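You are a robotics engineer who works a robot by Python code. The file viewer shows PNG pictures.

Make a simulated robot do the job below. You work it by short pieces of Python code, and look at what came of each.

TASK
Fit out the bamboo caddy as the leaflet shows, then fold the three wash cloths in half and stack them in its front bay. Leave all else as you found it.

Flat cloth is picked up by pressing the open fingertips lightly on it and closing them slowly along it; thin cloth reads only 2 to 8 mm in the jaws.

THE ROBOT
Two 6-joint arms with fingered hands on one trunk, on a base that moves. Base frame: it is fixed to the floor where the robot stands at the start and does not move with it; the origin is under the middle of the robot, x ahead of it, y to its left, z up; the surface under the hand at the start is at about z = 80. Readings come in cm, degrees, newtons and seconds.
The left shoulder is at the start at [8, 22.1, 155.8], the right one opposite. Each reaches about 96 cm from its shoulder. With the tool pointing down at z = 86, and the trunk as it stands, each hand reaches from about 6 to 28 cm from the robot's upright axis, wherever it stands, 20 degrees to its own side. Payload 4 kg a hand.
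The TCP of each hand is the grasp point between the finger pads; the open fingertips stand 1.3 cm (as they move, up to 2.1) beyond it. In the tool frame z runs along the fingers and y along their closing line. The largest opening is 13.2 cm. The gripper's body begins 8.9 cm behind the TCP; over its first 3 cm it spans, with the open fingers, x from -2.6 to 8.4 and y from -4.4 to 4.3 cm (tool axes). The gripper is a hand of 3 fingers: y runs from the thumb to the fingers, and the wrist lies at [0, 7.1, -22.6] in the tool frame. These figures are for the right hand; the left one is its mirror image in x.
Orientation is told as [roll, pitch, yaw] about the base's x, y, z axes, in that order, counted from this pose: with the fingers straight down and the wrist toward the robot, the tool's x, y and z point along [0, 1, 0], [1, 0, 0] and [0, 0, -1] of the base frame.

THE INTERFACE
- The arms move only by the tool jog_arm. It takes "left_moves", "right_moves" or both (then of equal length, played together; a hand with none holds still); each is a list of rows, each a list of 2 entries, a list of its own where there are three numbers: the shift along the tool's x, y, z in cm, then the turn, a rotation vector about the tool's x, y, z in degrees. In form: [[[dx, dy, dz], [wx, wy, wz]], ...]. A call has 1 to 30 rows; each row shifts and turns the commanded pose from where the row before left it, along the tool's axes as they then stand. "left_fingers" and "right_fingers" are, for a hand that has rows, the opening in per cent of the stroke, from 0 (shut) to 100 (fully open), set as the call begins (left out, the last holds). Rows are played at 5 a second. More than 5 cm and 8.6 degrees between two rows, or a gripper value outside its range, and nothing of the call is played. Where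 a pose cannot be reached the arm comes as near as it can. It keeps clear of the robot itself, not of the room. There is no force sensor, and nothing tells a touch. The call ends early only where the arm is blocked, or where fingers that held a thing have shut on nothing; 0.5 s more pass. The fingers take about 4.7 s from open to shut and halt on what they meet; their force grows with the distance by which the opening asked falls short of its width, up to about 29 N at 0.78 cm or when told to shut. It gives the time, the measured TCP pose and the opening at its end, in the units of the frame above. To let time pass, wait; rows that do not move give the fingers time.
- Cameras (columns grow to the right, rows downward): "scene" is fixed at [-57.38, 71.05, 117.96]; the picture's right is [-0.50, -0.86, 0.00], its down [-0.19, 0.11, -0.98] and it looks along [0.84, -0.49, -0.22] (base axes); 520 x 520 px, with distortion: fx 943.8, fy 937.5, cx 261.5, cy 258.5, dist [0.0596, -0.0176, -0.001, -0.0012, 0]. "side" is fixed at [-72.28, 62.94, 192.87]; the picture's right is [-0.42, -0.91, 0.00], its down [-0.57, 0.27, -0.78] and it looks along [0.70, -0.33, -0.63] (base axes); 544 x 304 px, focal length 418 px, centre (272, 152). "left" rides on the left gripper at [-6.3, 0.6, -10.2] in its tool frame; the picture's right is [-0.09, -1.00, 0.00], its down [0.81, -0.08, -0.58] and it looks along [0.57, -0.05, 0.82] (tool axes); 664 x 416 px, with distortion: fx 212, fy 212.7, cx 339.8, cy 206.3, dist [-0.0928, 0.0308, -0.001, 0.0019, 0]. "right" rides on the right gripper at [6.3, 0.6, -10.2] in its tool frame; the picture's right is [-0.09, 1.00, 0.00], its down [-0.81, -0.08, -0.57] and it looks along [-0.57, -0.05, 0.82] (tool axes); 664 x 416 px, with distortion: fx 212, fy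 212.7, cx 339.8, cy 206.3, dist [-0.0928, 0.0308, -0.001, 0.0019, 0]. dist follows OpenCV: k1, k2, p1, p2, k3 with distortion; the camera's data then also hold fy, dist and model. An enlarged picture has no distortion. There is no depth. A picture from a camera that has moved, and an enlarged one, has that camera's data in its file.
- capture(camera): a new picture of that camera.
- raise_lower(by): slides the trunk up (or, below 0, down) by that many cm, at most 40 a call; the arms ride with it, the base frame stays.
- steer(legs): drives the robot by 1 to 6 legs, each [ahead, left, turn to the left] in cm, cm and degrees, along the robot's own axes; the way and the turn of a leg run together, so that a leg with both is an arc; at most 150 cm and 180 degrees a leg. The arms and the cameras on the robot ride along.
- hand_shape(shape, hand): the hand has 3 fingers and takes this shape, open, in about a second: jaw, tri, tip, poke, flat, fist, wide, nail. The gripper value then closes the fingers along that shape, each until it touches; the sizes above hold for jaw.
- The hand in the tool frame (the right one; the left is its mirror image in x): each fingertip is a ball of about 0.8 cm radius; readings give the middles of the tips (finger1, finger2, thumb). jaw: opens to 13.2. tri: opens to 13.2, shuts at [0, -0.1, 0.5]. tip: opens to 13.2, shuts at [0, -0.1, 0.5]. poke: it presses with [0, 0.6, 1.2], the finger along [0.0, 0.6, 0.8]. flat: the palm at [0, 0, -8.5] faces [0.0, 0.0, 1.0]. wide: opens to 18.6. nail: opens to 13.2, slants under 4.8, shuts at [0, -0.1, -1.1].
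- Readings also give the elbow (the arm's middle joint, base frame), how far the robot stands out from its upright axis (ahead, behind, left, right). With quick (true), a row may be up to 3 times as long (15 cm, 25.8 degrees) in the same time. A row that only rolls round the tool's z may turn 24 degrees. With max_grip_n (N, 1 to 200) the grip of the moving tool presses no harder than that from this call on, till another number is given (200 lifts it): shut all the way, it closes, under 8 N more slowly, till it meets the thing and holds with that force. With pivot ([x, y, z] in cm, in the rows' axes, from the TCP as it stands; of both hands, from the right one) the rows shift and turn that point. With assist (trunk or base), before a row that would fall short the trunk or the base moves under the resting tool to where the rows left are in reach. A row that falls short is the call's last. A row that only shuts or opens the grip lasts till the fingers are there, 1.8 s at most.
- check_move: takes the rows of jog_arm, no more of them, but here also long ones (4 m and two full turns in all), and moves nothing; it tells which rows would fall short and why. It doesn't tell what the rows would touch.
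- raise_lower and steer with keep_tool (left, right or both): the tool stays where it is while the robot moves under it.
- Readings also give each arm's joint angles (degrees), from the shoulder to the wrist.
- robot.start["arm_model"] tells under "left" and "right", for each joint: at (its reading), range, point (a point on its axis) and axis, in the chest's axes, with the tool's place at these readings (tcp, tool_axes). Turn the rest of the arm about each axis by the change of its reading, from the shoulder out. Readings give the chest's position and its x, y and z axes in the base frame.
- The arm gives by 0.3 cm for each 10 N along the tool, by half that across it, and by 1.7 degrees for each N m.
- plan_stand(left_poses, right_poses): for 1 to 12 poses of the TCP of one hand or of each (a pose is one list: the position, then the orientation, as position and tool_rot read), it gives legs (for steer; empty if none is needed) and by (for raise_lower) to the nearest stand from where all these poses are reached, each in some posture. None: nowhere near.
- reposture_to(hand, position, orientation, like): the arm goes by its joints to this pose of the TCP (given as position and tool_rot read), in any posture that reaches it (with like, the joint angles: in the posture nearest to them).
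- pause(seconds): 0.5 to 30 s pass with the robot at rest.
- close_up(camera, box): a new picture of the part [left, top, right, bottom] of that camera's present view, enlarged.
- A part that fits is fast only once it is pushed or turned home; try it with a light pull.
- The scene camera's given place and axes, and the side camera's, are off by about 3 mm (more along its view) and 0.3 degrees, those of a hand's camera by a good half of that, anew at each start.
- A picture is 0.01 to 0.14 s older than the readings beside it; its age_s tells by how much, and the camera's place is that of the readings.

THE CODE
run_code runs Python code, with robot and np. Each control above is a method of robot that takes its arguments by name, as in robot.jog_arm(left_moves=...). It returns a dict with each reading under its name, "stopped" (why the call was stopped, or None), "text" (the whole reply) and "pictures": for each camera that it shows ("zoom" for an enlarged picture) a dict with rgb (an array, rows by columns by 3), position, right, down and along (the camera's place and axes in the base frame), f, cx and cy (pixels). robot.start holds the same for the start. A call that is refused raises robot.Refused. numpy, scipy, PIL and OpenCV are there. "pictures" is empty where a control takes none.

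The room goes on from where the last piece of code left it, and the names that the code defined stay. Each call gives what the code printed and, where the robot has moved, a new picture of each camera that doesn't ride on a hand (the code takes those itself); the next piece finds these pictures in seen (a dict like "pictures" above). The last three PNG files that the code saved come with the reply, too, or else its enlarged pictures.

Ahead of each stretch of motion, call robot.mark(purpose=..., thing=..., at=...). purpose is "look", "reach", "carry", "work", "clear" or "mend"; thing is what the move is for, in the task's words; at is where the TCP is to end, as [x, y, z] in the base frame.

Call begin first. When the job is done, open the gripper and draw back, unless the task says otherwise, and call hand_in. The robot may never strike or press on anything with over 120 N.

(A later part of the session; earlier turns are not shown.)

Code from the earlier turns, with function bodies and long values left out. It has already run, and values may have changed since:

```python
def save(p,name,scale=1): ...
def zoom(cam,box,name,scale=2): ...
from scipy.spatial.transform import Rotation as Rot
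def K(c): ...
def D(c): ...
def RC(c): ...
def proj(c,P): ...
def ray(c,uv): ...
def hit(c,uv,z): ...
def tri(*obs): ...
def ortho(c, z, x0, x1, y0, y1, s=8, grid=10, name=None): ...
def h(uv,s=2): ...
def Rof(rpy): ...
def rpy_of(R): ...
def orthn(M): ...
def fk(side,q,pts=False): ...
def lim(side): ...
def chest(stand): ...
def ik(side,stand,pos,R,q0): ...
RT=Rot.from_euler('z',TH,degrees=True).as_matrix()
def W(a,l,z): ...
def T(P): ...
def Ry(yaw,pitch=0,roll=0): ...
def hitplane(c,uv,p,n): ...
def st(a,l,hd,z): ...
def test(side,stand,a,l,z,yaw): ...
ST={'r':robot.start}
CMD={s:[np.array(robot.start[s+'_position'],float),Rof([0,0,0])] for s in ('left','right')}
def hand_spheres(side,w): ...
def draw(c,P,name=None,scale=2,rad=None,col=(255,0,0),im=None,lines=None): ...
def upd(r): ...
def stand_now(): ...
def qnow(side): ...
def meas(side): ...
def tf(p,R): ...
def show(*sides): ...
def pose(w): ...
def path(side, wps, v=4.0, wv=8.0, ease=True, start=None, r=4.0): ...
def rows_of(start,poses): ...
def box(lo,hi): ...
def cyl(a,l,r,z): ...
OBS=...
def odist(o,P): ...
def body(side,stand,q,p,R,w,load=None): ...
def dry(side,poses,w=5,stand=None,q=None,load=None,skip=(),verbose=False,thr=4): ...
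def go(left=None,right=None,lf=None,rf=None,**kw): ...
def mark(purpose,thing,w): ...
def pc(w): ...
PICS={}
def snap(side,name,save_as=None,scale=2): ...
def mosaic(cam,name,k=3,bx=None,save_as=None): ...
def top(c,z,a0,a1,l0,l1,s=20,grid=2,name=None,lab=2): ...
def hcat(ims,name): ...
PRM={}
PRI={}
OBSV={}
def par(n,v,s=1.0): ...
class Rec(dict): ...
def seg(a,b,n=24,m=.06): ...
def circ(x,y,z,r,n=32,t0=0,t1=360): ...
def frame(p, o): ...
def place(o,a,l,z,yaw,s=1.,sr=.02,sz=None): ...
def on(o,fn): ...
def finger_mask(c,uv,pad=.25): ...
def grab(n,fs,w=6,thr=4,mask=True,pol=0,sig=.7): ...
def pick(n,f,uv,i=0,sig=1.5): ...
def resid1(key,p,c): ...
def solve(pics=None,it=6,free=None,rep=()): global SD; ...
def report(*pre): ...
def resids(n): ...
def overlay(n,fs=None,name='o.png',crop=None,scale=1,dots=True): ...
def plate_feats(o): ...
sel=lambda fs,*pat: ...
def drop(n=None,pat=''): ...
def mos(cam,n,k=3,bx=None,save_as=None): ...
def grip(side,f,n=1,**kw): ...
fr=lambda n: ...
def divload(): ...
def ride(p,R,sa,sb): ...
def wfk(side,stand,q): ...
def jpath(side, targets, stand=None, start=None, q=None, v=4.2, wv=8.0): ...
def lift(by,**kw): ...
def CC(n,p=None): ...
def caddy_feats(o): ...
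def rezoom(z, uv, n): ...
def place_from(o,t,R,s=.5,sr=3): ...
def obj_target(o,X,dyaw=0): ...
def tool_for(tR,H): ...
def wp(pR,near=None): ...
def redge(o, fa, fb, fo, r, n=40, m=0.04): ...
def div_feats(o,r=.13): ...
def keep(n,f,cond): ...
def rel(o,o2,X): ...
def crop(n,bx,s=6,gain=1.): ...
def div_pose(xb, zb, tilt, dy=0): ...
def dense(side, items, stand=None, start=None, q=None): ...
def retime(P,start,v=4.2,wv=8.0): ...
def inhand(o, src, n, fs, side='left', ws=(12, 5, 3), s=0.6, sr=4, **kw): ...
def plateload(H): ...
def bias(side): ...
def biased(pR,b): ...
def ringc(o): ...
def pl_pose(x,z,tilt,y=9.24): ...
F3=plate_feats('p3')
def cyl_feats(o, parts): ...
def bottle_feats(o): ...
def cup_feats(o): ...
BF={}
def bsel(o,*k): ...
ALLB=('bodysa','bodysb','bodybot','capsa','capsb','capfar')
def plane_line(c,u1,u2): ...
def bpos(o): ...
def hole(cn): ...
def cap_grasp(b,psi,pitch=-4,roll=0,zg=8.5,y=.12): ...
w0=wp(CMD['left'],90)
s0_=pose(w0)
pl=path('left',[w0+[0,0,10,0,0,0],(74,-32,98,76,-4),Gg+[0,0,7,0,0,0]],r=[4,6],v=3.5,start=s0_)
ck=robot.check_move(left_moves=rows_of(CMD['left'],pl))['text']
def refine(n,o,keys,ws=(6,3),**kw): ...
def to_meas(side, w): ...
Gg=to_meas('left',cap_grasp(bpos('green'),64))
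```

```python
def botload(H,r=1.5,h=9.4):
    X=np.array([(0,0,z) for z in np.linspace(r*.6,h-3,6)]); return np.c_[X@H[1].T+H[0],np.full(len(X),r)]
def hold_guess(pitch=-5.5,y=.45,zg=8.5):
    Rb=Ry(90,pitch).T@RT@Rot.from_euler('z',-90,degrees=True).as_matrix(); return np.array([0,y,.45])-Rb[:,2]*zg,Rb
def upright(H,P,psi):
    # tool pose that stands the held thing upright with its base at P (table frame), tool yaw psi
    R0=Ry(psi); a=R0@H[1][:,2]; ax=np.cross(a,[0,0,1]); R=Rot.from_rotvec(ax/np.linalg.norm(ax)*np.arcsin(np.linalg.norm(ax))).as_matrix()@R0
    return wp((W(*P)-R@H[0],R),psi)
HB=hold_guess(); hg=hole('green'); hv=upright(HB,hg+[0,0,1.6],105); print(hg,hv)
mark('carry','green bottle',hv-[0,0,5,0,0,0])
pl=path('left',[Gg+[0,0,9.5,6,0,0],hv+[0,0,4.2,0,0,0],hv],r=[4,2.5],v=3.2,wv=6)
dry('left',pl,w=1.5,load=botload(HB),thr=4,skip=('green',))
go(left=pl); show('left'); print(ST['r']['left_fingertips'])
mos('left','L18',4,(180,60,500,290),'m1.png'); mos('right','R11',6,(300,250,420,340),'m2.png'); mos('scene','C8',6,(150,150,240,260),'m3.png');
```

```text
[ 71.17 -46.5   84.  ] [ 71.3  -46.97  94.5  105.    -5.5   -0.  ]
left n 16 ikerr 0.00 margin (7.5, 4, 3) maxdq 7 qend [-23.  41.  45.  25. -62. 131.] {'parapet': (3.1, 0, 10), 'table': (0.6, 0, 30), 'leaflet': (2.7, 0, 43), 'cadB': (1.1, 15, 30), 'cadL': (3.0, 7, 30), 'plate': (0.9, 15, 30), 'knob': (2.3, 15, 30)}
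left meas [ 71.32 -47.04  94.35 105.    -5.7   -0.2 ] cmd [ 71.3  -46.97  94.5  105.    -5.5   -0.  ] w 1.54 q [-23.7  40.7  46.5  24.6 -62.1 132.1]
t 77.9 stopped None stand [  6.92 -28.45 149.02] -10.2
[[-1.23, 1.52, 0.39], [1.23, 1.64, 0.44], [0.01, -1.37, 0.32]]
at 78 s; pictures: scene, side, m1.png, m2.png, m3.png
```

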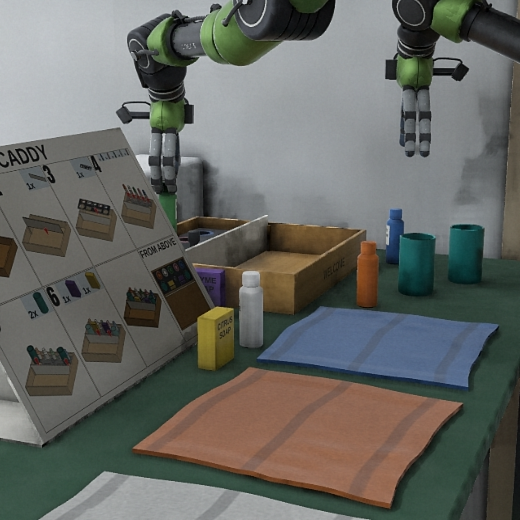

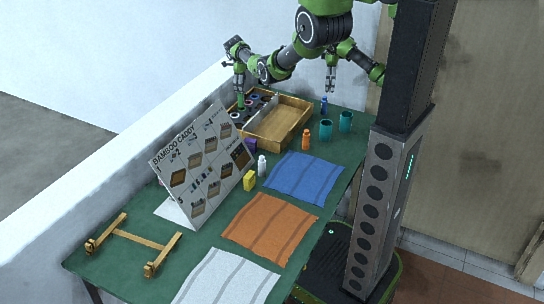

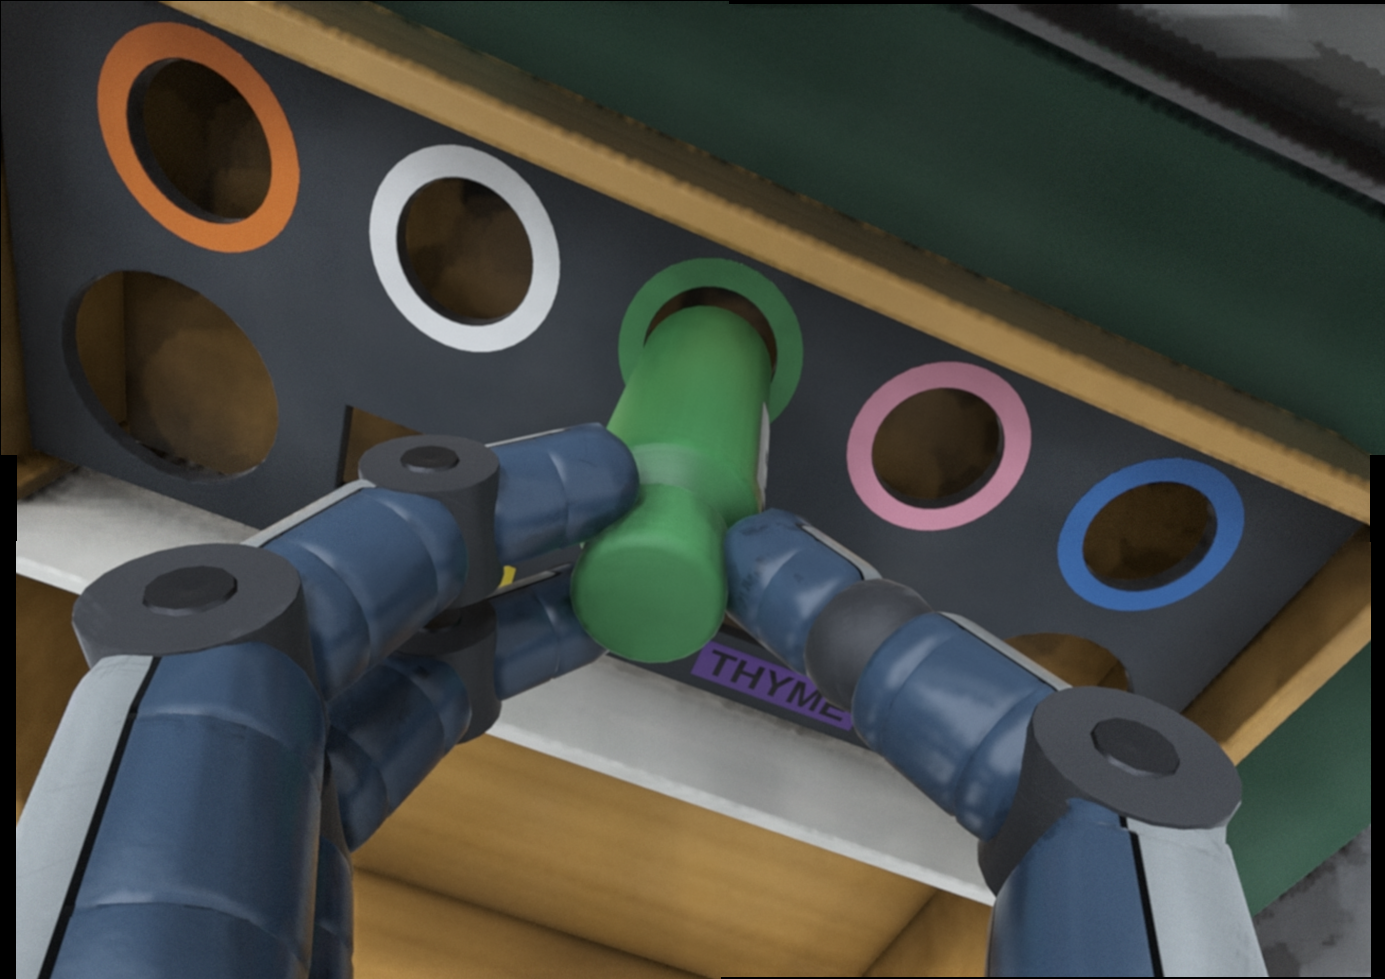

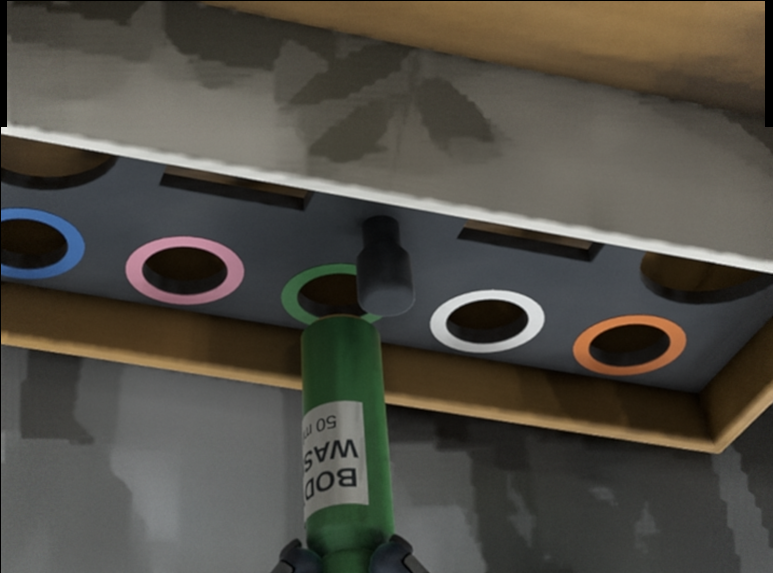

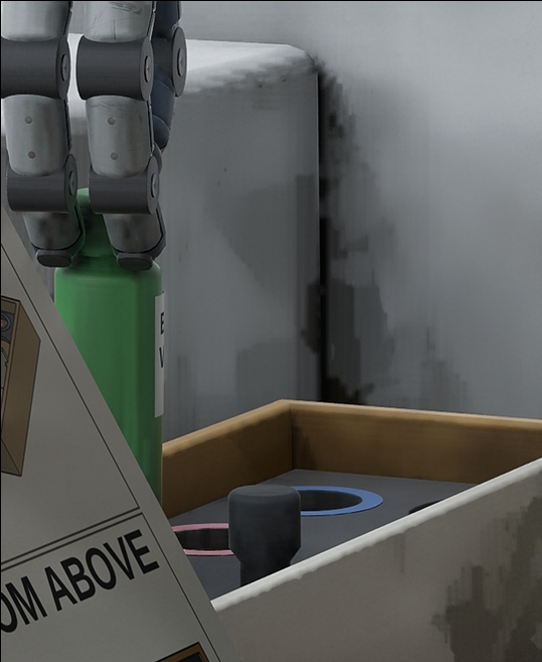

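```python
drop('L15','p3_'); drop('R10','p3_')
def reg(n,cols,w=(7,4),kinds=('_ro_','_ri_'),mask=True,extra=()):
    for ww in w:
        grab(n,[f for f in F3 if any(f.endswith(k+c) for k in kinds for c in cols)]+list(extra),w=ww,mask=mask,sig=.8)
        solve([n],free=lambda x:x.startswith(PICS[n].get('grp',n)+'.'),it=3)
def fit_held(o,H,side,feats,spec,ws=(12,6,3),s=.4,sr=3,filt=None,sz=.15):
    p,R=meas(side); place_from(o,p+R@H[0],R@H[1],s=s,sr=sr); PRI[o+'.z']=(PRM[o+'.z'],sz); F=feats(o)
    for w in ws:
        for n,keys in spec.items():
            own=PICS[n]['cam']==side
            grab(n,bsel(o,*keys),w=w if own else w*.7,thr=1.5,sig=1,mask=False)
            if own:
                for k in keys:
                    if 'far' not in k and (n,o+'_'+k) in OBSV:
                        ob,sg=OBSV[n,o+'_'+k]; ob=ob[~finger_mask(CC(n),ob[:,1:3],pad=.1)]
                        if len(ob)>=3: OBSV[n,o+'_'+k]=(ob,sg)
                        else: del OBSV[n,o+'_'+k]
        if filt: filt()
        solve(list(spec),free=lambda x:x.startswith(o+'.'),it=4)
    report(o)
    for n in spec:
        c=CC(n); print(n,' '.join('%s:%d,%.1f/%.1f'%(k[1],len(r),np.median(r),np.median(abs(r))) for k in OBSV if k[0]==n and k[1].startswith(o+'_') for r in [resid1(k,PRM,c)]))
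    return F
def around(n,o,keys,half=170,scale=2.,extra=()):
    c=CC(n); t,R=frame(PRM,o); uv=proj(c,t+R[:,2]*4); H_,W_=c['rgb'].shape[:2]
    x0,y0=max(0,uv[0]-half),max(0,uv[1]-half*1.3); return overlay(n,bsel(o,*keys)+list(extra),None,(x0,y0,min(W_,uv[0]+half),min(H_,uv[1]+half*1.3)),scale)
reg('L18',['orange','white','pink','blue']); reg('R11',['orange','white','pink'],kinds=('_ro_',),mask=False); solve(it=2,rep=('p3',))
FB=fit_held('hb',HB,'left',bottle_feats,{'L18':('bodysa','bodysb','bodybot','capfar'),'R11':('bodysa','bodysb','bodybot')})
print('base - hole',T(frame(PRM,'hb')[0])-hole('green'))
hcat([around('L18','hb',ALLB,220,1.6,['p3_ri_green']),around('R11','hb',ALLB,120,2.5,['p3_ri_green']),around('C8','hb',ALLB,170,1.6,['p3_ro_blue'])],'o1.png')
```

```text
p3 a=67.52(0.06) l=-46.45(0.06) z=83.99(0.07) yaw=-0.35(0.11) rx=-0.00(0.09) ry=0.03(0.07)
hb a=71.23(0.01) l=-46.48(0.01) z=85.50(0.02) yaw=14.98(3.00) rx=1.25(0.15) ry=0.29(0.12)
L18 hb_bodysa:8,0.5/0.5 hb_bodysb:13,-0.1/0.9 hb_bodybot:15,-0.1/0.3 hb_capfar:16,-0.0/0.3
R11 hb_bodysa:12,0.4/0.5 hb_bodysb:14,0.2/0.5 hb_bodybot:16,0.7/1.0
base - hole [ 0.12 -0.01  1.51]
at 78 s; pictures: o1.png
```

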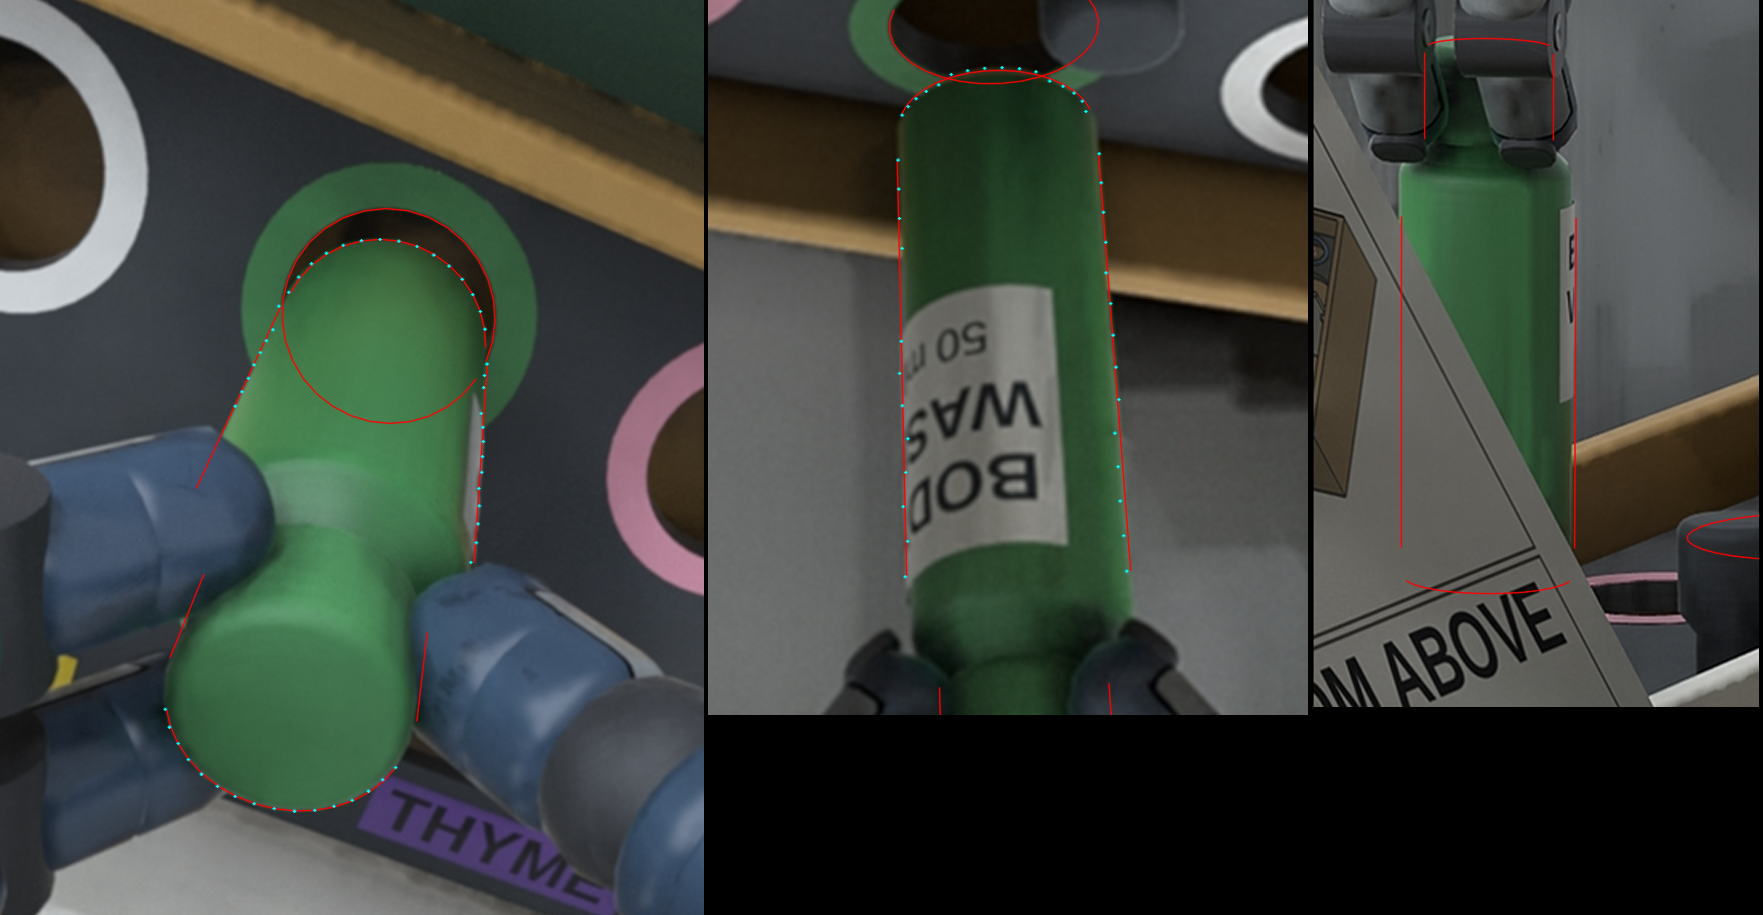

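```python
def held_cmd(o,side):
    t,Rd=frame(PRM,o); p,R=CMD[side]; return R.T@(t-p),R.T@Rd
def stand_up(side,Hc,P):
    R0=CMD[side][1]; a=R0@Hc[1][:,2]; ax=np.cross(a,[0,0,1]); n=np.linalg.norm(ax); R=Rot.from_rotvec(ax/max(n,1e-9)*np.arcsin(n)).as_matrix()@R0
    return W(*P)-R@Hc[0],R
Hc=held_cmd('hb','left'); hg=hole('green')
go(left=[stand_up('left',Hc,hg+[0,0,z]) for z in (1.1,.6,.3,0,-.4,-.9)]); show('left')
mos('right','R12',6,(300,250,420,340),'m2.png'); mos('left','L19',4,(260,90,420,270),'m1.png');
```

```text
left meas [ 71.35 -46.92  91.99 104.8   -5.7    1.3 ] cmd [ 71.36 -46.87  92.09 104.88  -5.21   1.26] w 1.54 q [-23.2  43.3  37.9  27.3 -57.8 128.8]
t 79.6 stopped None stand [  6.94 -28.47 149.02] -10.2
at 80 s; pictures: scene, side, m2.png, m1.png
```

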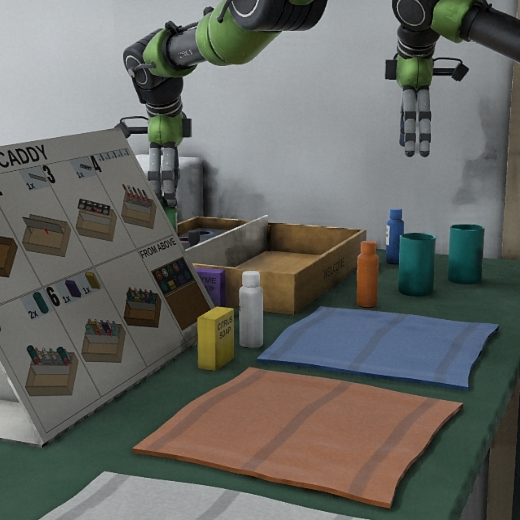

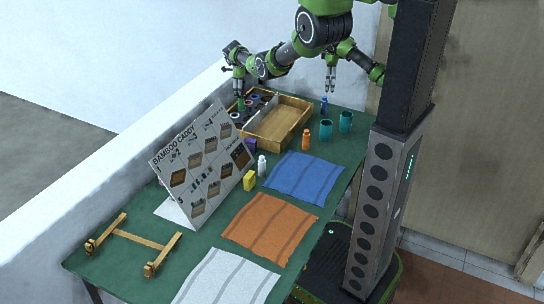

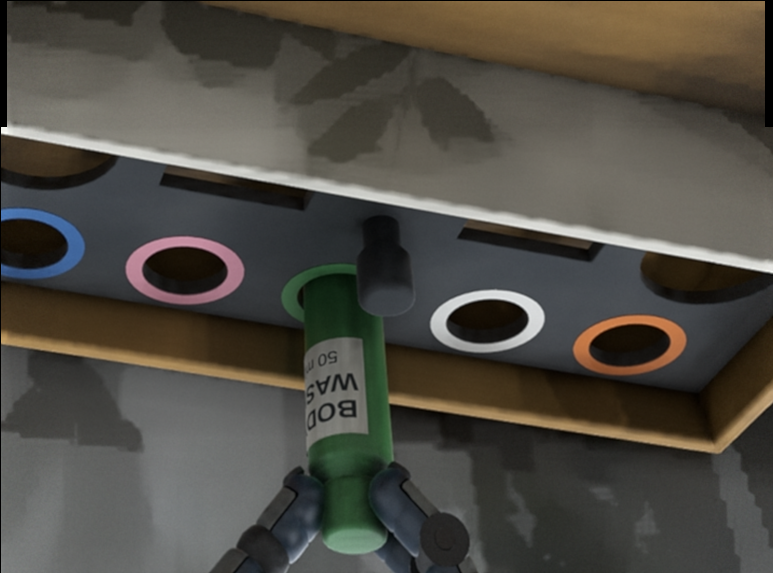

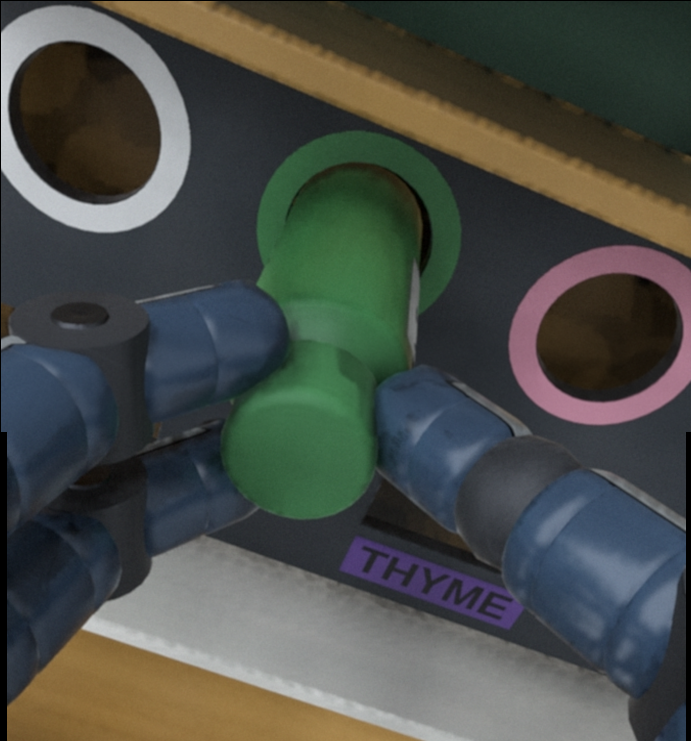

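```python
FL=80.66
def zs(z0,z1,step=.9):
    n=max(2,int(np.ceil((z0-z1)/step))); return list(np.linspace(z0,z1,n+1)[1:-1])+[z1+.25,z1]
go(left=[stand_up('left',Hc,[hg[0],hg[1]-.05,z]) for z in zs(83.1,FL)]); show('left')
def release(side,w,thing,n=5):
    mark('clear',thing,wp(CMD[side])+[0,0,7,0,0,0]); grip(side,pc(w),n)
release('left',3.7,'green bottle'); show('left')
OBS['green']=cyl(hg[0],hg[1],1.5,90.2)
w0=wp(CMD['left'],105); Gw=cap_grasp(bpos('white'),108,pitch=-5,y=.42)
pl=path('left',[w0+[0,0,8,0,0,0],(52,-32,98,106,-5),Gw+[0,0,6.5,0,0,0]],r=[3,8],v=3.8)
dry('left',pl,w=3.7,thr=4); dry('left',path('left',[Gw],start=pl[-1],v=2),w=3.7,thr=5,q=np.array([0,-25,125,35,-90,120]))
mark('reach','white bottle',Gw)
go(left=pl); show('left')
mos('left','L20',3,(150,0,520,300)); overlay('L20',BF['white'],'o1.png')
```

```text
left meas [ 71.42 -46.96  89.72 104.9   -5.6    1.2 ] cmd [ 71.36 -46.92  89.67 104.88  -5.21   1.26] w 1.47 q [-23.2  46.8  27.   29.9 -51.3 124.4]
t 80.7 stopped None stand [  6.87 -28.45 149.03] -10.19
left meas [ 71.37 -46.93  89.5  104.9   -5.7    1.3 ] cmd [ 71.36 -46.92  89.67 104.88  -5.21   1.26] w 3.74 q [-23.2  47.   26.3  30.  -50.9 124.2]
t 82.6 stopped None stand [  6.92 -28.46 149.02] -10.2
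left n 16 ikerr 0.00 margin (17.6, 2, 15) maxdq 14 qend [  7. -24. 129.  32. -91. 115.] {'cadB': (3.7, 0, 23), 'green': (-0.2, 0, 21), 'knob': (3.6, 0, 21)}
left n 6 ikerr 0.00 margin (18.5, 2, 0) maxdq 3 qend [  7. -25. 119.  33. -82. 110.] {'white': (-0.4, 4, 21), 'yellow': (2.6, 5, 22)}
left meas [ 42.29 -14.14  95.39 108.    -5.3   -0.3 ] cmd [ 42.3  -14.16  95.46 108.    -5.     0.  ] w 3.74 q [  6.6 -24.8 129.7  31.8 -90.3 115.9]
t 87.2 stopped None stand [  6.71 -28.32 149.02] -10.2
at 87 s; pictures: scene, side, o1.png
```

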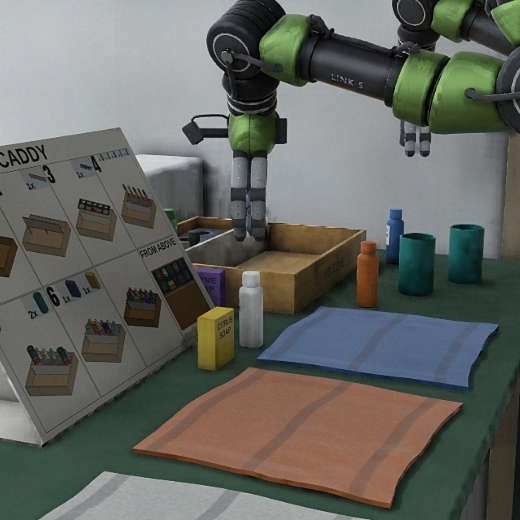

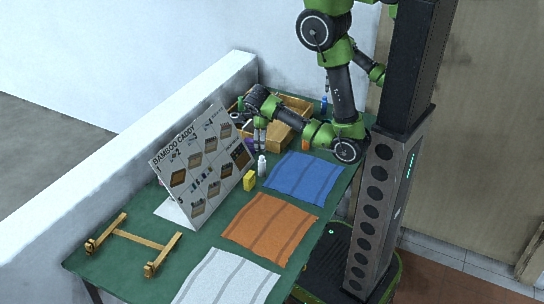

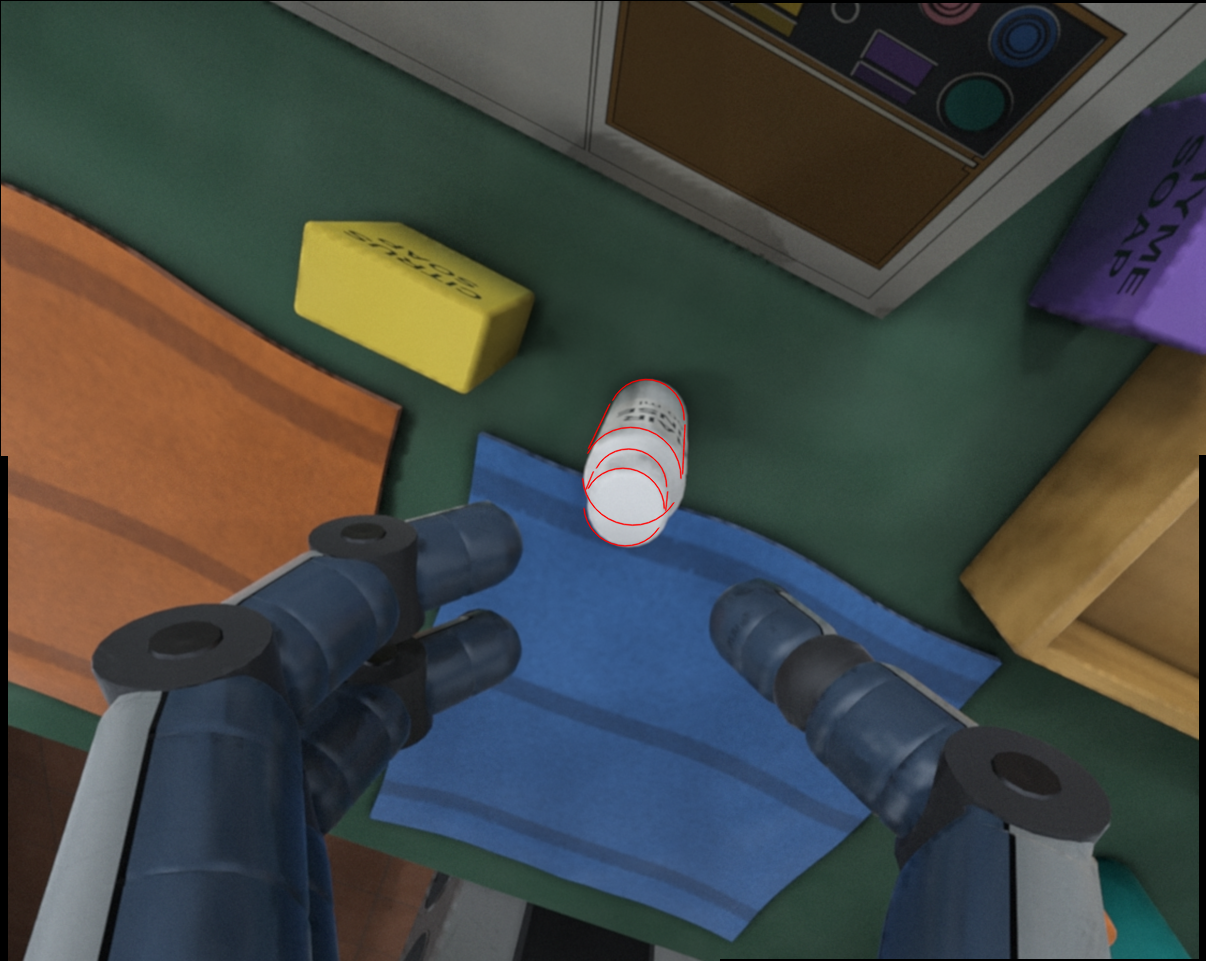

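```python
FL=80.78
refine('L20','white',('bodysa','bodysb','bodybot','capfar')); report('white')
Gw=to_meas('left',cap_grasp(bpos('white'),108,pitch=-5,y=.42))
go(left=path('left',[Gw],v=2)); grip('left',0,max_grip_n=12); show('left'); print(ST['r']['left_fingertips'])
HB=hold_guess(-5.7,.42); hg=hole('white'); hv=upright(HB,hg+[0,0,1.5],105); print(hg,hv)
mark('carry','white bottle',hv-[0,0,4.7,0,0,0])
pl=path('left',[Gw+[0,0,10,0,0,0],(53,-33,99,106,-5.5),hv+[0,0,4.5,0,0,0],hv],r=[4,8,2.5],v=3.5,wv=6)
dry('left',pl,w=1.5,load=botload(HB),thr=4,skip=('white',))
assert 1.2<ST['r']['left_grip_width']<2
go(left=pl); show('left')
mos('left','L21',4,(180,60,500,290)); mos('right','R13',6,(300,250,440,340))
reg('L21',['orange','pink','blue']); reg('R13',['orange','pink'],kinds=('_ro_',),mask=False); drop(None,'hb_'); solve(it=2,rep=('p3',))
FB=fit_held('hb',HB,'left',bottle_feats,{'L21':('bodysa','bodysb','bodybot','capfar'),'R13':('bodysa','bodysb','bodybot')})
print('base - hole',T(frame(PRM,'hb')[0])-hole('white'))
hcat([around('L21','hb',ALLB,260,1.4,['p3_ri_white']),around('R13','hb',ALLB,140,2.5,['p3_ri_white'])],'o1.png')
```

```text
white a=42.17(0.04) l=-13.78(0.05) z=80.08(0.03) yaw=-0.00(3.00) rx=0.00(0.02) ry=0.00(0.02)
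left meas [ 42.28 -14.23  89.   108.    -4.8    0.1 ] cmd [ 42.32 -14.23  89.03 108.    -4.7    0.3 ] w 1.34 q [  6.9 -25.3 119.3  32.9 -81.3 110. ]
t 90.8 stopped None stand [  6.71 -28.32 149.02] -10.2
[[-1.13, 1.32, 0.68], [1.16, 1.48, 0.52], [0.07, -1.42, 0.47]]
[ 71.15 -40.27  83.97] [ 71.27 -40.72  94.38 105.    -5.7    0.  ]
left n 18 ikerr 0.00 margin (14.7, 2, 3) maxdq 10 qend [-18.  34.  57.  26. -69. 129.] {'table': (0.7, 0, 30), 'cadB': (1.1, 17, 30), 'cadL': (3.4, 8, 30), 'purple': (2.7, 7, 30), 'green': (3.2, 16, 30), 'divider': (2.1, 11, 30), 'plate': (0.8, 17, 30)}
left meas [ 71.27 -40.7   94.29 105.1   -5.7    0.1 ] cmd [ 71.27 -40.72  94.38 105.    -5.7    0.  ] w 1.34 q [-18.5  33.3  59.4  25.8 -69.5 129.7]
t 95.7 stopped None stand [  6.91 -28.43 149.02] -10.2
p3 a=67.50(0.05) l=-46.43(0.05) z=84.00(0.06) yaw=-0.33(0.08) rx=-0.00(0.09) ry=0.04(0.06)
hb a=70.94(0.01) l=-40.39(0.01) z=85.34(0.02) yaw=15.11(3.00) rx=-0.94(0.15) ry=0.71(0.11)
L21 hb_bodysa:8,0.3/0.3 hb_bodysb:14,0.3/1.1 hb_bodybot:16,-0.2/0.4 hb_capfar:16,0.0/0.2
R13 hb_bodysa:14,0.1/0.1 hb_bodysb:14,0.2/0.2 hb_bodybot:15,0.2/0.6
base - hole [-0.2  -0.13  1.34]
at 96 s; pictures: scene, side, o1.png
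```

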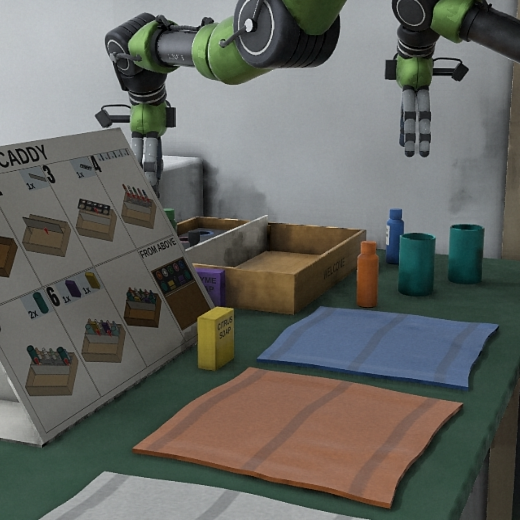

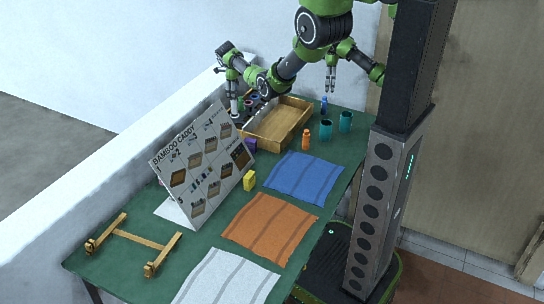

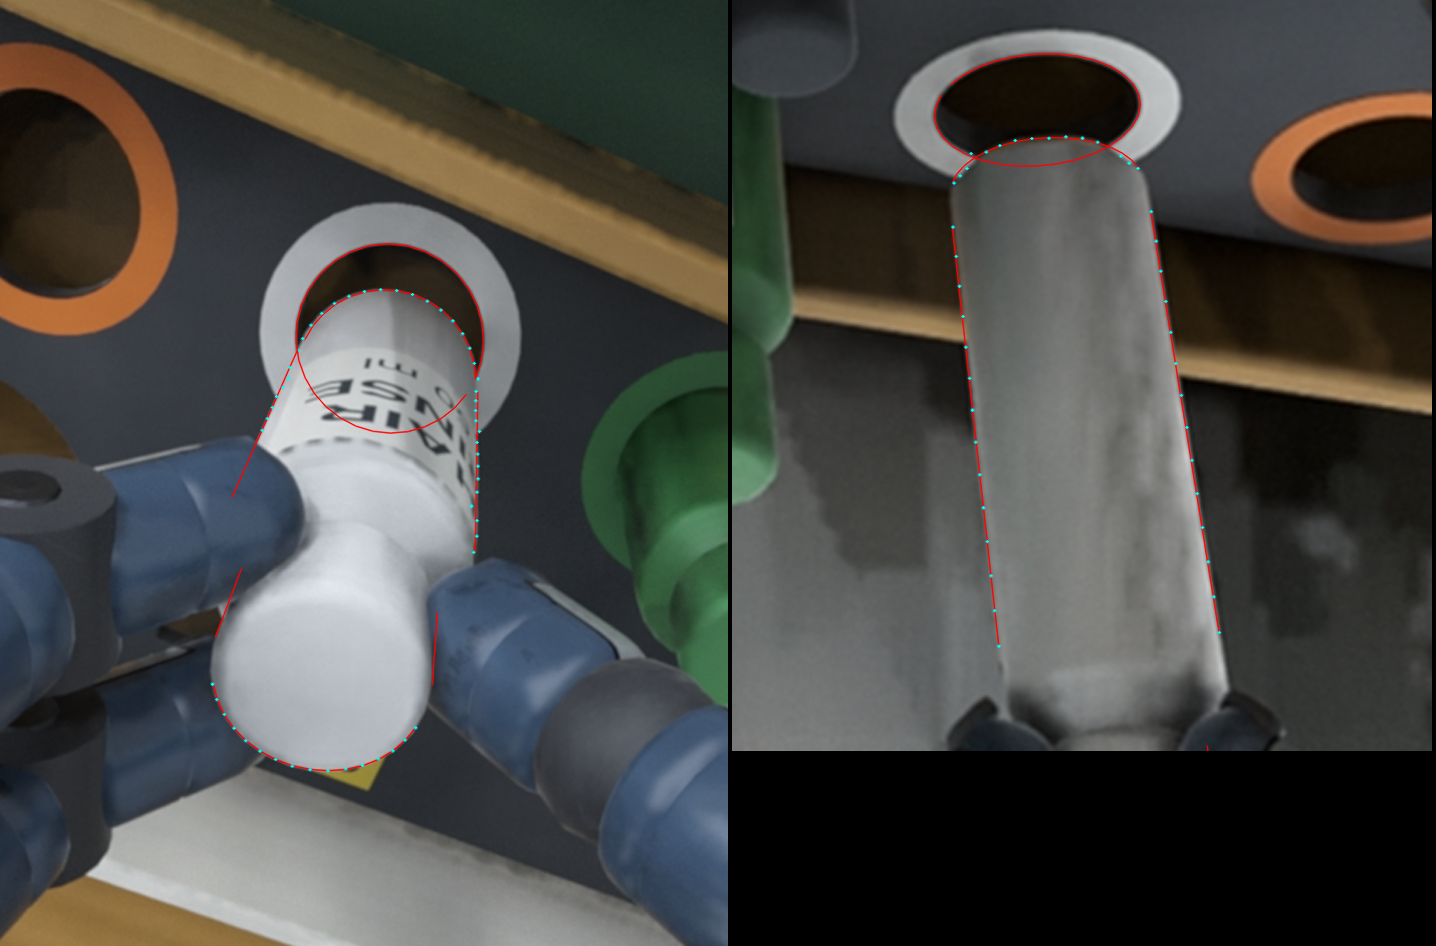

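```python
def feed(side,o,P,zlist,Hc=None,fix=0.0):
    # keep (or partly straighten) the thing's tilt and slide it along its own axis through P
    Hc=Hc or held_cmd(o,side); R0=CMD[side][1]; a=R0@Hc[1][:,2]; ax=np.cross(a,[0,0,1]); R=Rot.from_rotvec(ax*fix).as_matrix()@R0; a=R@Hc[1][:,2]
    Pc=W(P[0],P[1],P[2]-.2); return [(Pc+a*(z-Pc[2])/a[2]-R@Hc[0],R) for z in zlist]
def dz(side): return meas(side)[0][2]-CMD[side][0][2]
def insert(side,o,P,floor,fix=0.0):
    z0=frame(PRM,o)[0][2]; d0=dz(side); zl=[z0-.3,(z0-.3+P[2]+.3)/2,P[2]+.3,P[2],P[2]-.4,P[2]-.8]+zs(P[2]-.8,floor); ps=feed(side,o,P,zl,fix=fix)
    go(**{side:ps[:6]}); print('load at entry',round(dz(side)-d0,2),'w',ST['r'][side+'_grip_width'])
    return ps[6:],d0
rest,d0=insert('left','hb',hole('white'),FL)
mos('right','R14',6,(300,250,440,340)); mos('left','L22',4,(260,90,420,270)); hcat([PICS['R14']['rgb'],PICS['L22']['rgb']],'o1.png')
```

```text
load at entry -0.0 w 1.34
at 97 s; pictures: scene, side, o1.png
```

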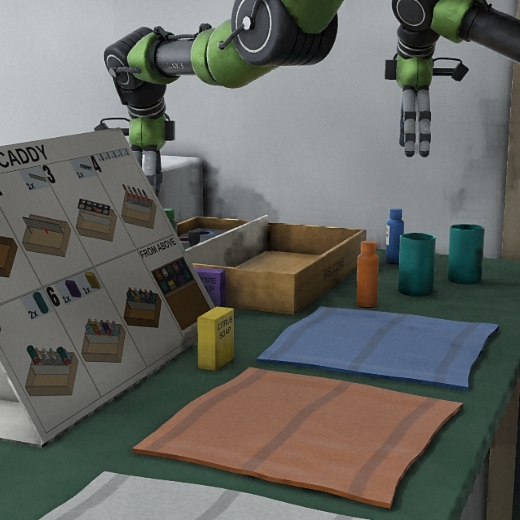

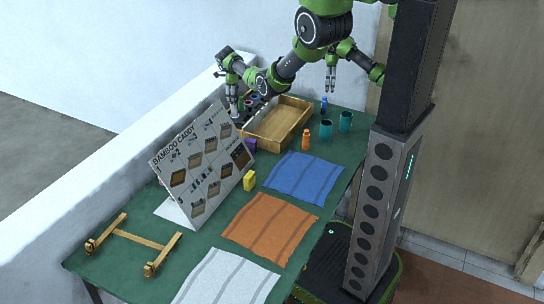

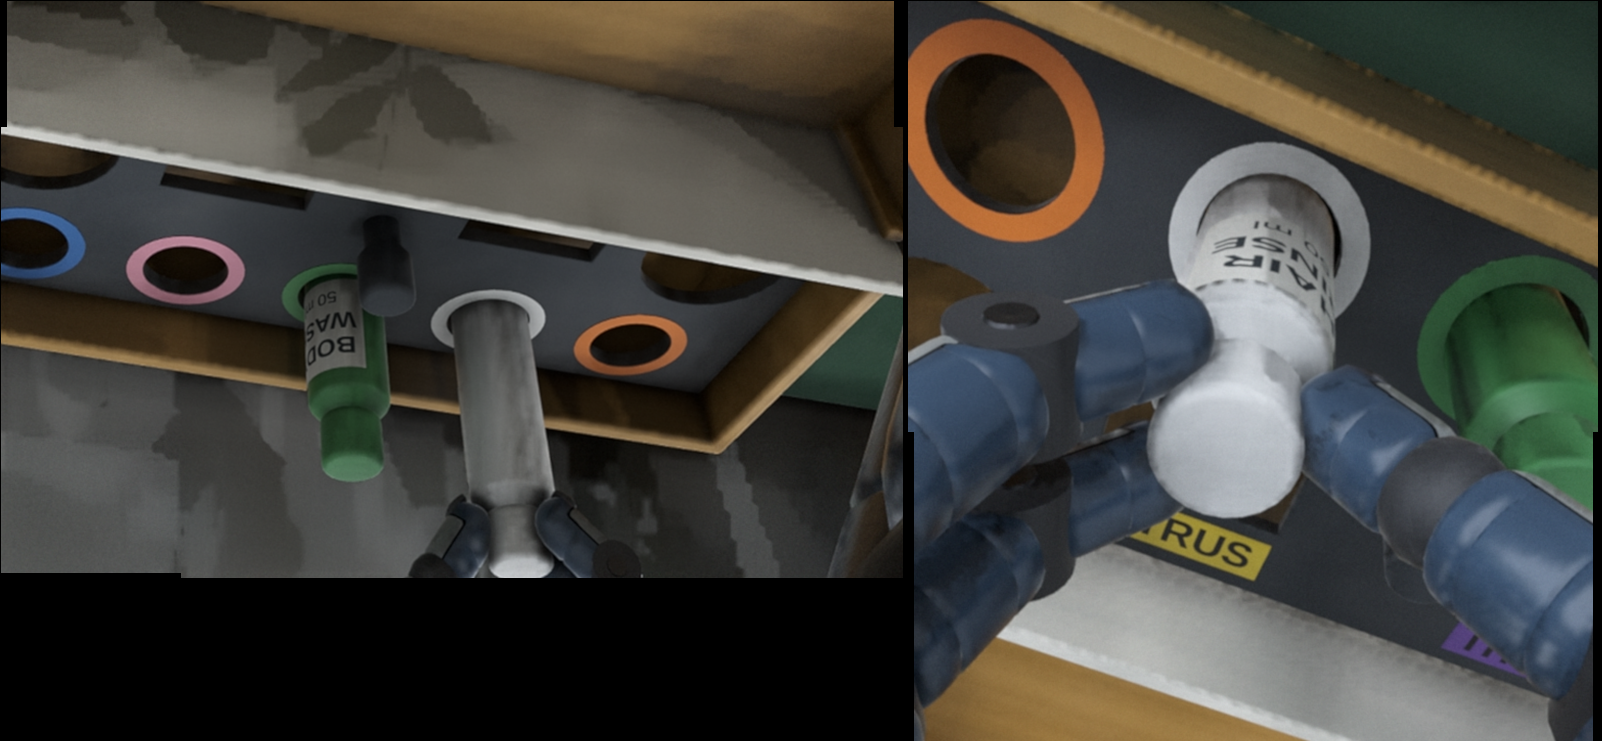

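```python
go(left=rest); print('load at floor',dz('left')-d0)
release('left',3.7,'white bottle',4); show('left')
hg=hole('white'); OBS['white']=cyl(hg[0],hg[1],1.5,90.2)
w0=wp(CMD['left'],105); Gp=cap_grasp(bpos('pink'),82,pitch=-5,y=.42)
pl=path('left',[w0+[0,0,7.5,0,0,0],(74,-14,97,92,-5),Gp+[0,0,6,0,0,0]],r=[3,8],v=4)
dry('left',pl,w=3.7,thr=5); dry('left',path('left',[Gp],start=pl[-1],v=2),w=3.7,thr=5,q=np.array([30,40,45,35,-100,60]))
ck=robot.check_move(left_moves=rows_of(CMD['left'],pl))['text']; print(ck); assert 'every row' in ck
mark('reach','pink bottle',Gp)
go(left=pl); show('left')
mos('left','L23',3,(150,0,520,300)); overlay('L23',BF['pink'],'o1.png')
```

```text
load at floor 0.04005882826506024
left meas [ 71.34 -40.53  89.76 105.1   -5.7    0.1 ] cmd [ 71.41 -40.56  89.82 105.    -5.7    0.  ] w 3.74 q [-18.3  34.7  49.4  27.6 -61.9 125.3]
t 100.2 stopped None stand [  6.91 -28.43 149.02] -10.2
left n 16 ikerr 0.00 margin (8.5, 4, 15) maxdq 8 qend [  31.   37.   54.   32. -106.   66.] {'parapet': (3.8, 15, 19), 'cadB': (3.8, 0, 23), 'pink': (4.2, 15, 23), 'white': (0.1, 0, 21), 'green': (1.1, 0, 20)}
left n 5 ikerr 0.00 margin (9.6, 4, 0) maxdq 5 qend [ 31.  40.  37.  30. -95.  59.] {'parapet': (2.3, 4, 28), 'leaflet': (3.0, 4, 39), 'pink': (-0.3, 3, 22)}
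every row is in reach
left fingertips at the last pose, as now bent (base frame): [[53.7, 54.2, 94.7], [51.6, 53.0, 94.7], [55.3, 49.0, 94.3]]
left meas [73.98  7.99 94.96 81.9  -5.2   0.3 ] cmd [74.07  7.78 94.96 82.   -5.    0.  ] w 3.74 q [  30.8   36.1   55.6   31.6 -107.5   66.9]
t 104.0 stopped None stand [  6.93 -28.23 149.02] -10.2
at 104 s; pictures: scene, side, o1.png
```

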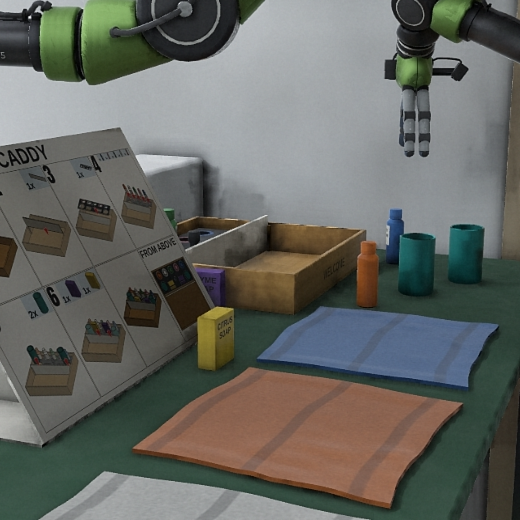

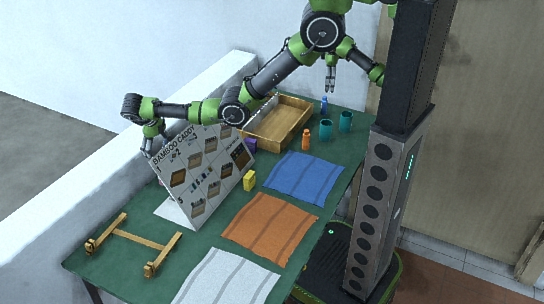

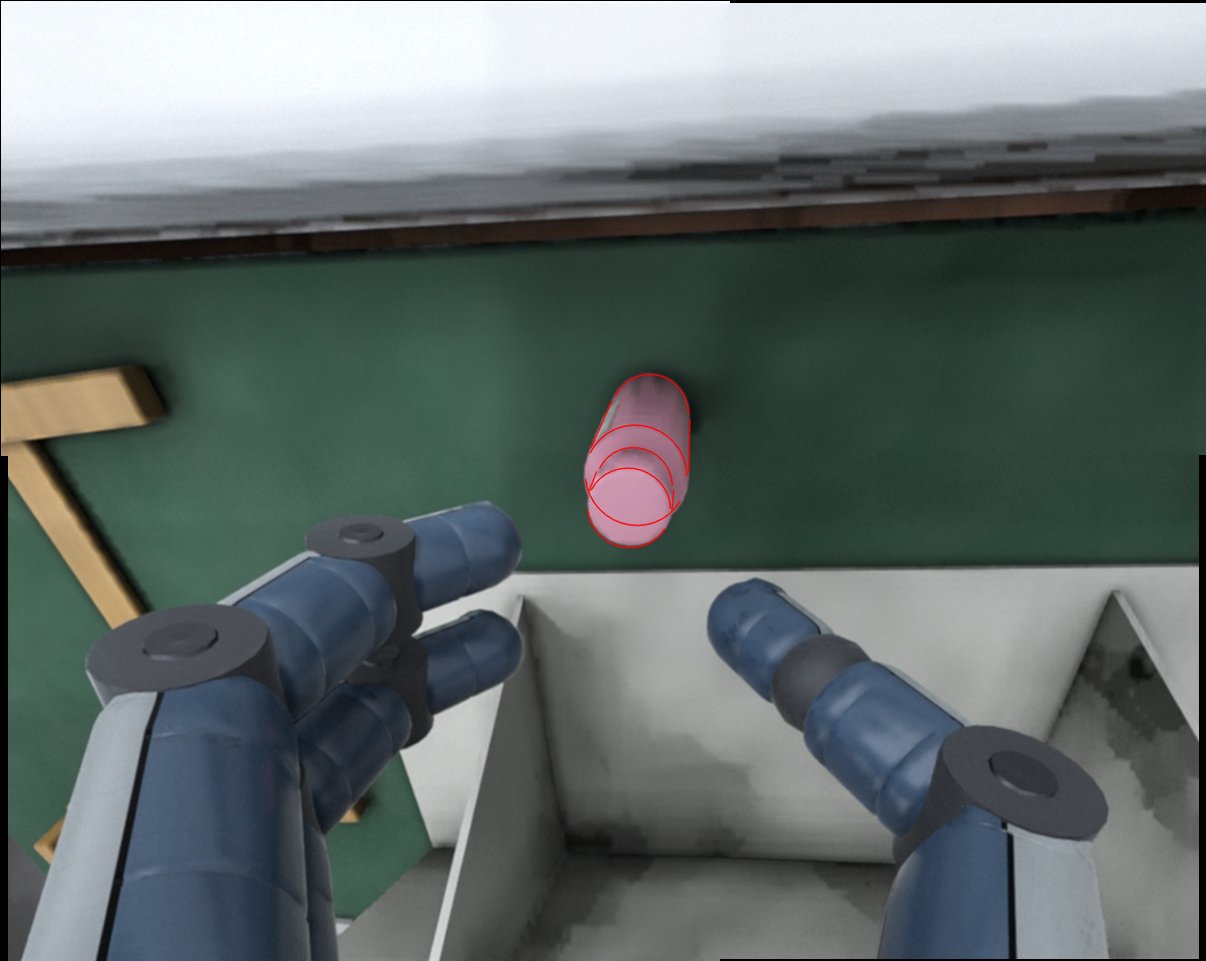

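```python
refine('L23','pink',('bodysa','bodysb','bodybot','capfar')); report('pink')
Gp=to_meas('left',cap_grasp(bpos('pink'),82,pitch=-5,y=.42))
HB=hold_guess(-5.9,.42); hg=hole('pink'); hv=upright(HB,hg+[0,0,1.6],118); print(hg,hv)
pl=path('left',[Gp+[0,0,6.5,3,0,0],(74,-12,100,105,-5.5),(72,-36,102,116,-5.9),hv+[0,0,7,0,0,0]],r=[3,8,8],v=3.8,wv=6,start=pose(Gp))
q=dry('left',pl,w=1.5,load=botload(HB),thr=4,skip=('pink',),q=np.array([31,40,37,30,-95,59]))
s=stand_now(); dry('left',path('left',[hv-[0,0,4.9,0,0,0]],start=pose(hv),v=1),w=3.7,stand=s[:3]+(142,),q=q,thr=3)
dry('right',[(CMD['right'][0]-[0,0,7],CMD['right'][1])],w=13.2,stand=s[:3]+(142,),thr=8)
```

```text
pink a=74.14(0.03) l=8.22(0.04) z=80.13(0.04) yaw=-0.00(3.00) rx=0.00(0.02) ry=0.00(0.02)
[ 71.06 -52.65  84.  ] [ 71.28 -53.06  94.5  118.    -5.9    0.  ]
left n 20 ikerr 0.00 margin (9.6, 4, 2) maxdq 10 qend [-29.  48.  44.  15. -61. 154.] {'parapet': (3.5, 0, 10), 'table': (0.7, 0, 30), 'leaflet': (3.6, 0, 45), 'white': (2.1, 15, 30), 'green': (2.0, 16, 30)}
left n 7 ikerr 0.00 margin (18.4, 5, 0) maxdq 3 qend [-29.  51.  31.  16. -51. 150.] {'cadB': (2.2, 6, 23), 'green': (1.0, 6, 19)}
right n 1 ikerr 0.00 margin (7.5, 2, 0) maxdq 0 qend [  -4.  -25.  140.  -35.  -93. -126.] {'blue': (3.9, 0, 23), 'cup1': (4.8, 0, 22), 'cup2': (6.0, 0, 21)}
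at 104 s; pictures: none, as the robot has not moved
```

```python
go(left=path('left',[Gp],v=2)); grip('left',0,max_grip_n=12); show('left'); print(ST['r']['left_fingertips'])
assert 1.2<ST['r']['left_grip_width']<2
mark('carry','pink bottle',hv-[0,0,4.7,0,0,0])
go(left=pl); show('left')
lift(-7); show()
mos('left','L24',4,(180,60,500,290)); mos('right','R15',6,(270,260,440,360)); mos('scene','C9',6,(150,160,240,260))
reg('L24',['orange','blue']); reg('R15',['orange','blue'],kinds=('_ro_',),mask=False); drop(None,'hb_'); solve(it=2,rep=('p3',))
FB=fit_held('hb',HB,'left',bottle_feats,{'L24':('bodysa','bodysb','bodybot','capfar'),'R15':('bodysa','bodysb','bodybot')})
print('base - hole',T(frame(PRM,'hb')[0])-hole('pink'))
hcat([around('L24','hb',ALLB,260,1.4,['p3_ri_pink']),around('R15','hb',ALLB,140,2.3,['p3_ri_pink']),around('C9','hb',ALLB,140,1.5,['p3_ri_pink'])],'o1.png')
```

```text
left meas [74.12  7.61 88.97 82.   -5.   -0.2 ] cmd [74.16  7.56 88.96 82.1  -4.8  -0.3 ] w 1.47 q [ 30.6  38.6  41.1  30.7 -96.8  60.5]
t 108.2 stopped None stand [  6.95 -28.22 149.02] -10.2
[[-1.25, 1.53, 0.5], [1.18, 1.61, 0.45], [-0.01, -1.29, 0.35]]
left meas [ 71.3  -53.01 101.37 117.8   -6.     0.1 ] cmd [ 71.28 -53.06 101.5  118.    -5.9    0.  ] w 1.44 q [-28.9  47.1  46.6  14.4 -62.5 153.8]
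t 113.6 stopped None stand [  6.93 -28.48 149.02] -10.2
left meas [ 71.35 -53.08  94.45 117.8   -6.     0.1 ] cmd [ 71.35 -53.08  94.45 117.8   -6.     0.1 ] w 1.44 q [-28.9  47.2  46.5  14.4 -62.5 153.8]
right meas [ 33.79 -60.58  94.63 111.7    0.    -0.2 ] cmd [ 33.79 -60.58  94.63 111.7    0.    -0.2 ] w 13.18 q [  -3.4  -25.7  140.1  -34.4  -92.  -126.6]
t 114.9 stopped None stand [  6.95 -28.5  142.01] -10.2
p3 a=67.50(0.04) l=-46.43(0.04) z=84.00(0.05) yaw=-0.34(0.08) rx=-0.01(0.09) ry=0.04(0.06)
hb a=71.00(0.01) l=-52.69(0.01) z=85.57(0.02) yaw=27.81(3.00) rx=0.01(0.14) ry=0.30(0.10)
L24 hb_bodysa:5,-0.3/0.6 hb_bodysb:13,-0.0/0.1 hb_bodybot:16,0.1/0.4 hb_capfar:16,-0.1/0.2
R15 hb_bodysa:11,1.5/1.5 hb_bodysb:11,-0.4/0.5 hb_bodybot:16,0.3/1.5
base - hole [-0.06 -0.04  1.58]
at 115 s; pictures: scene, side, o1.png
```

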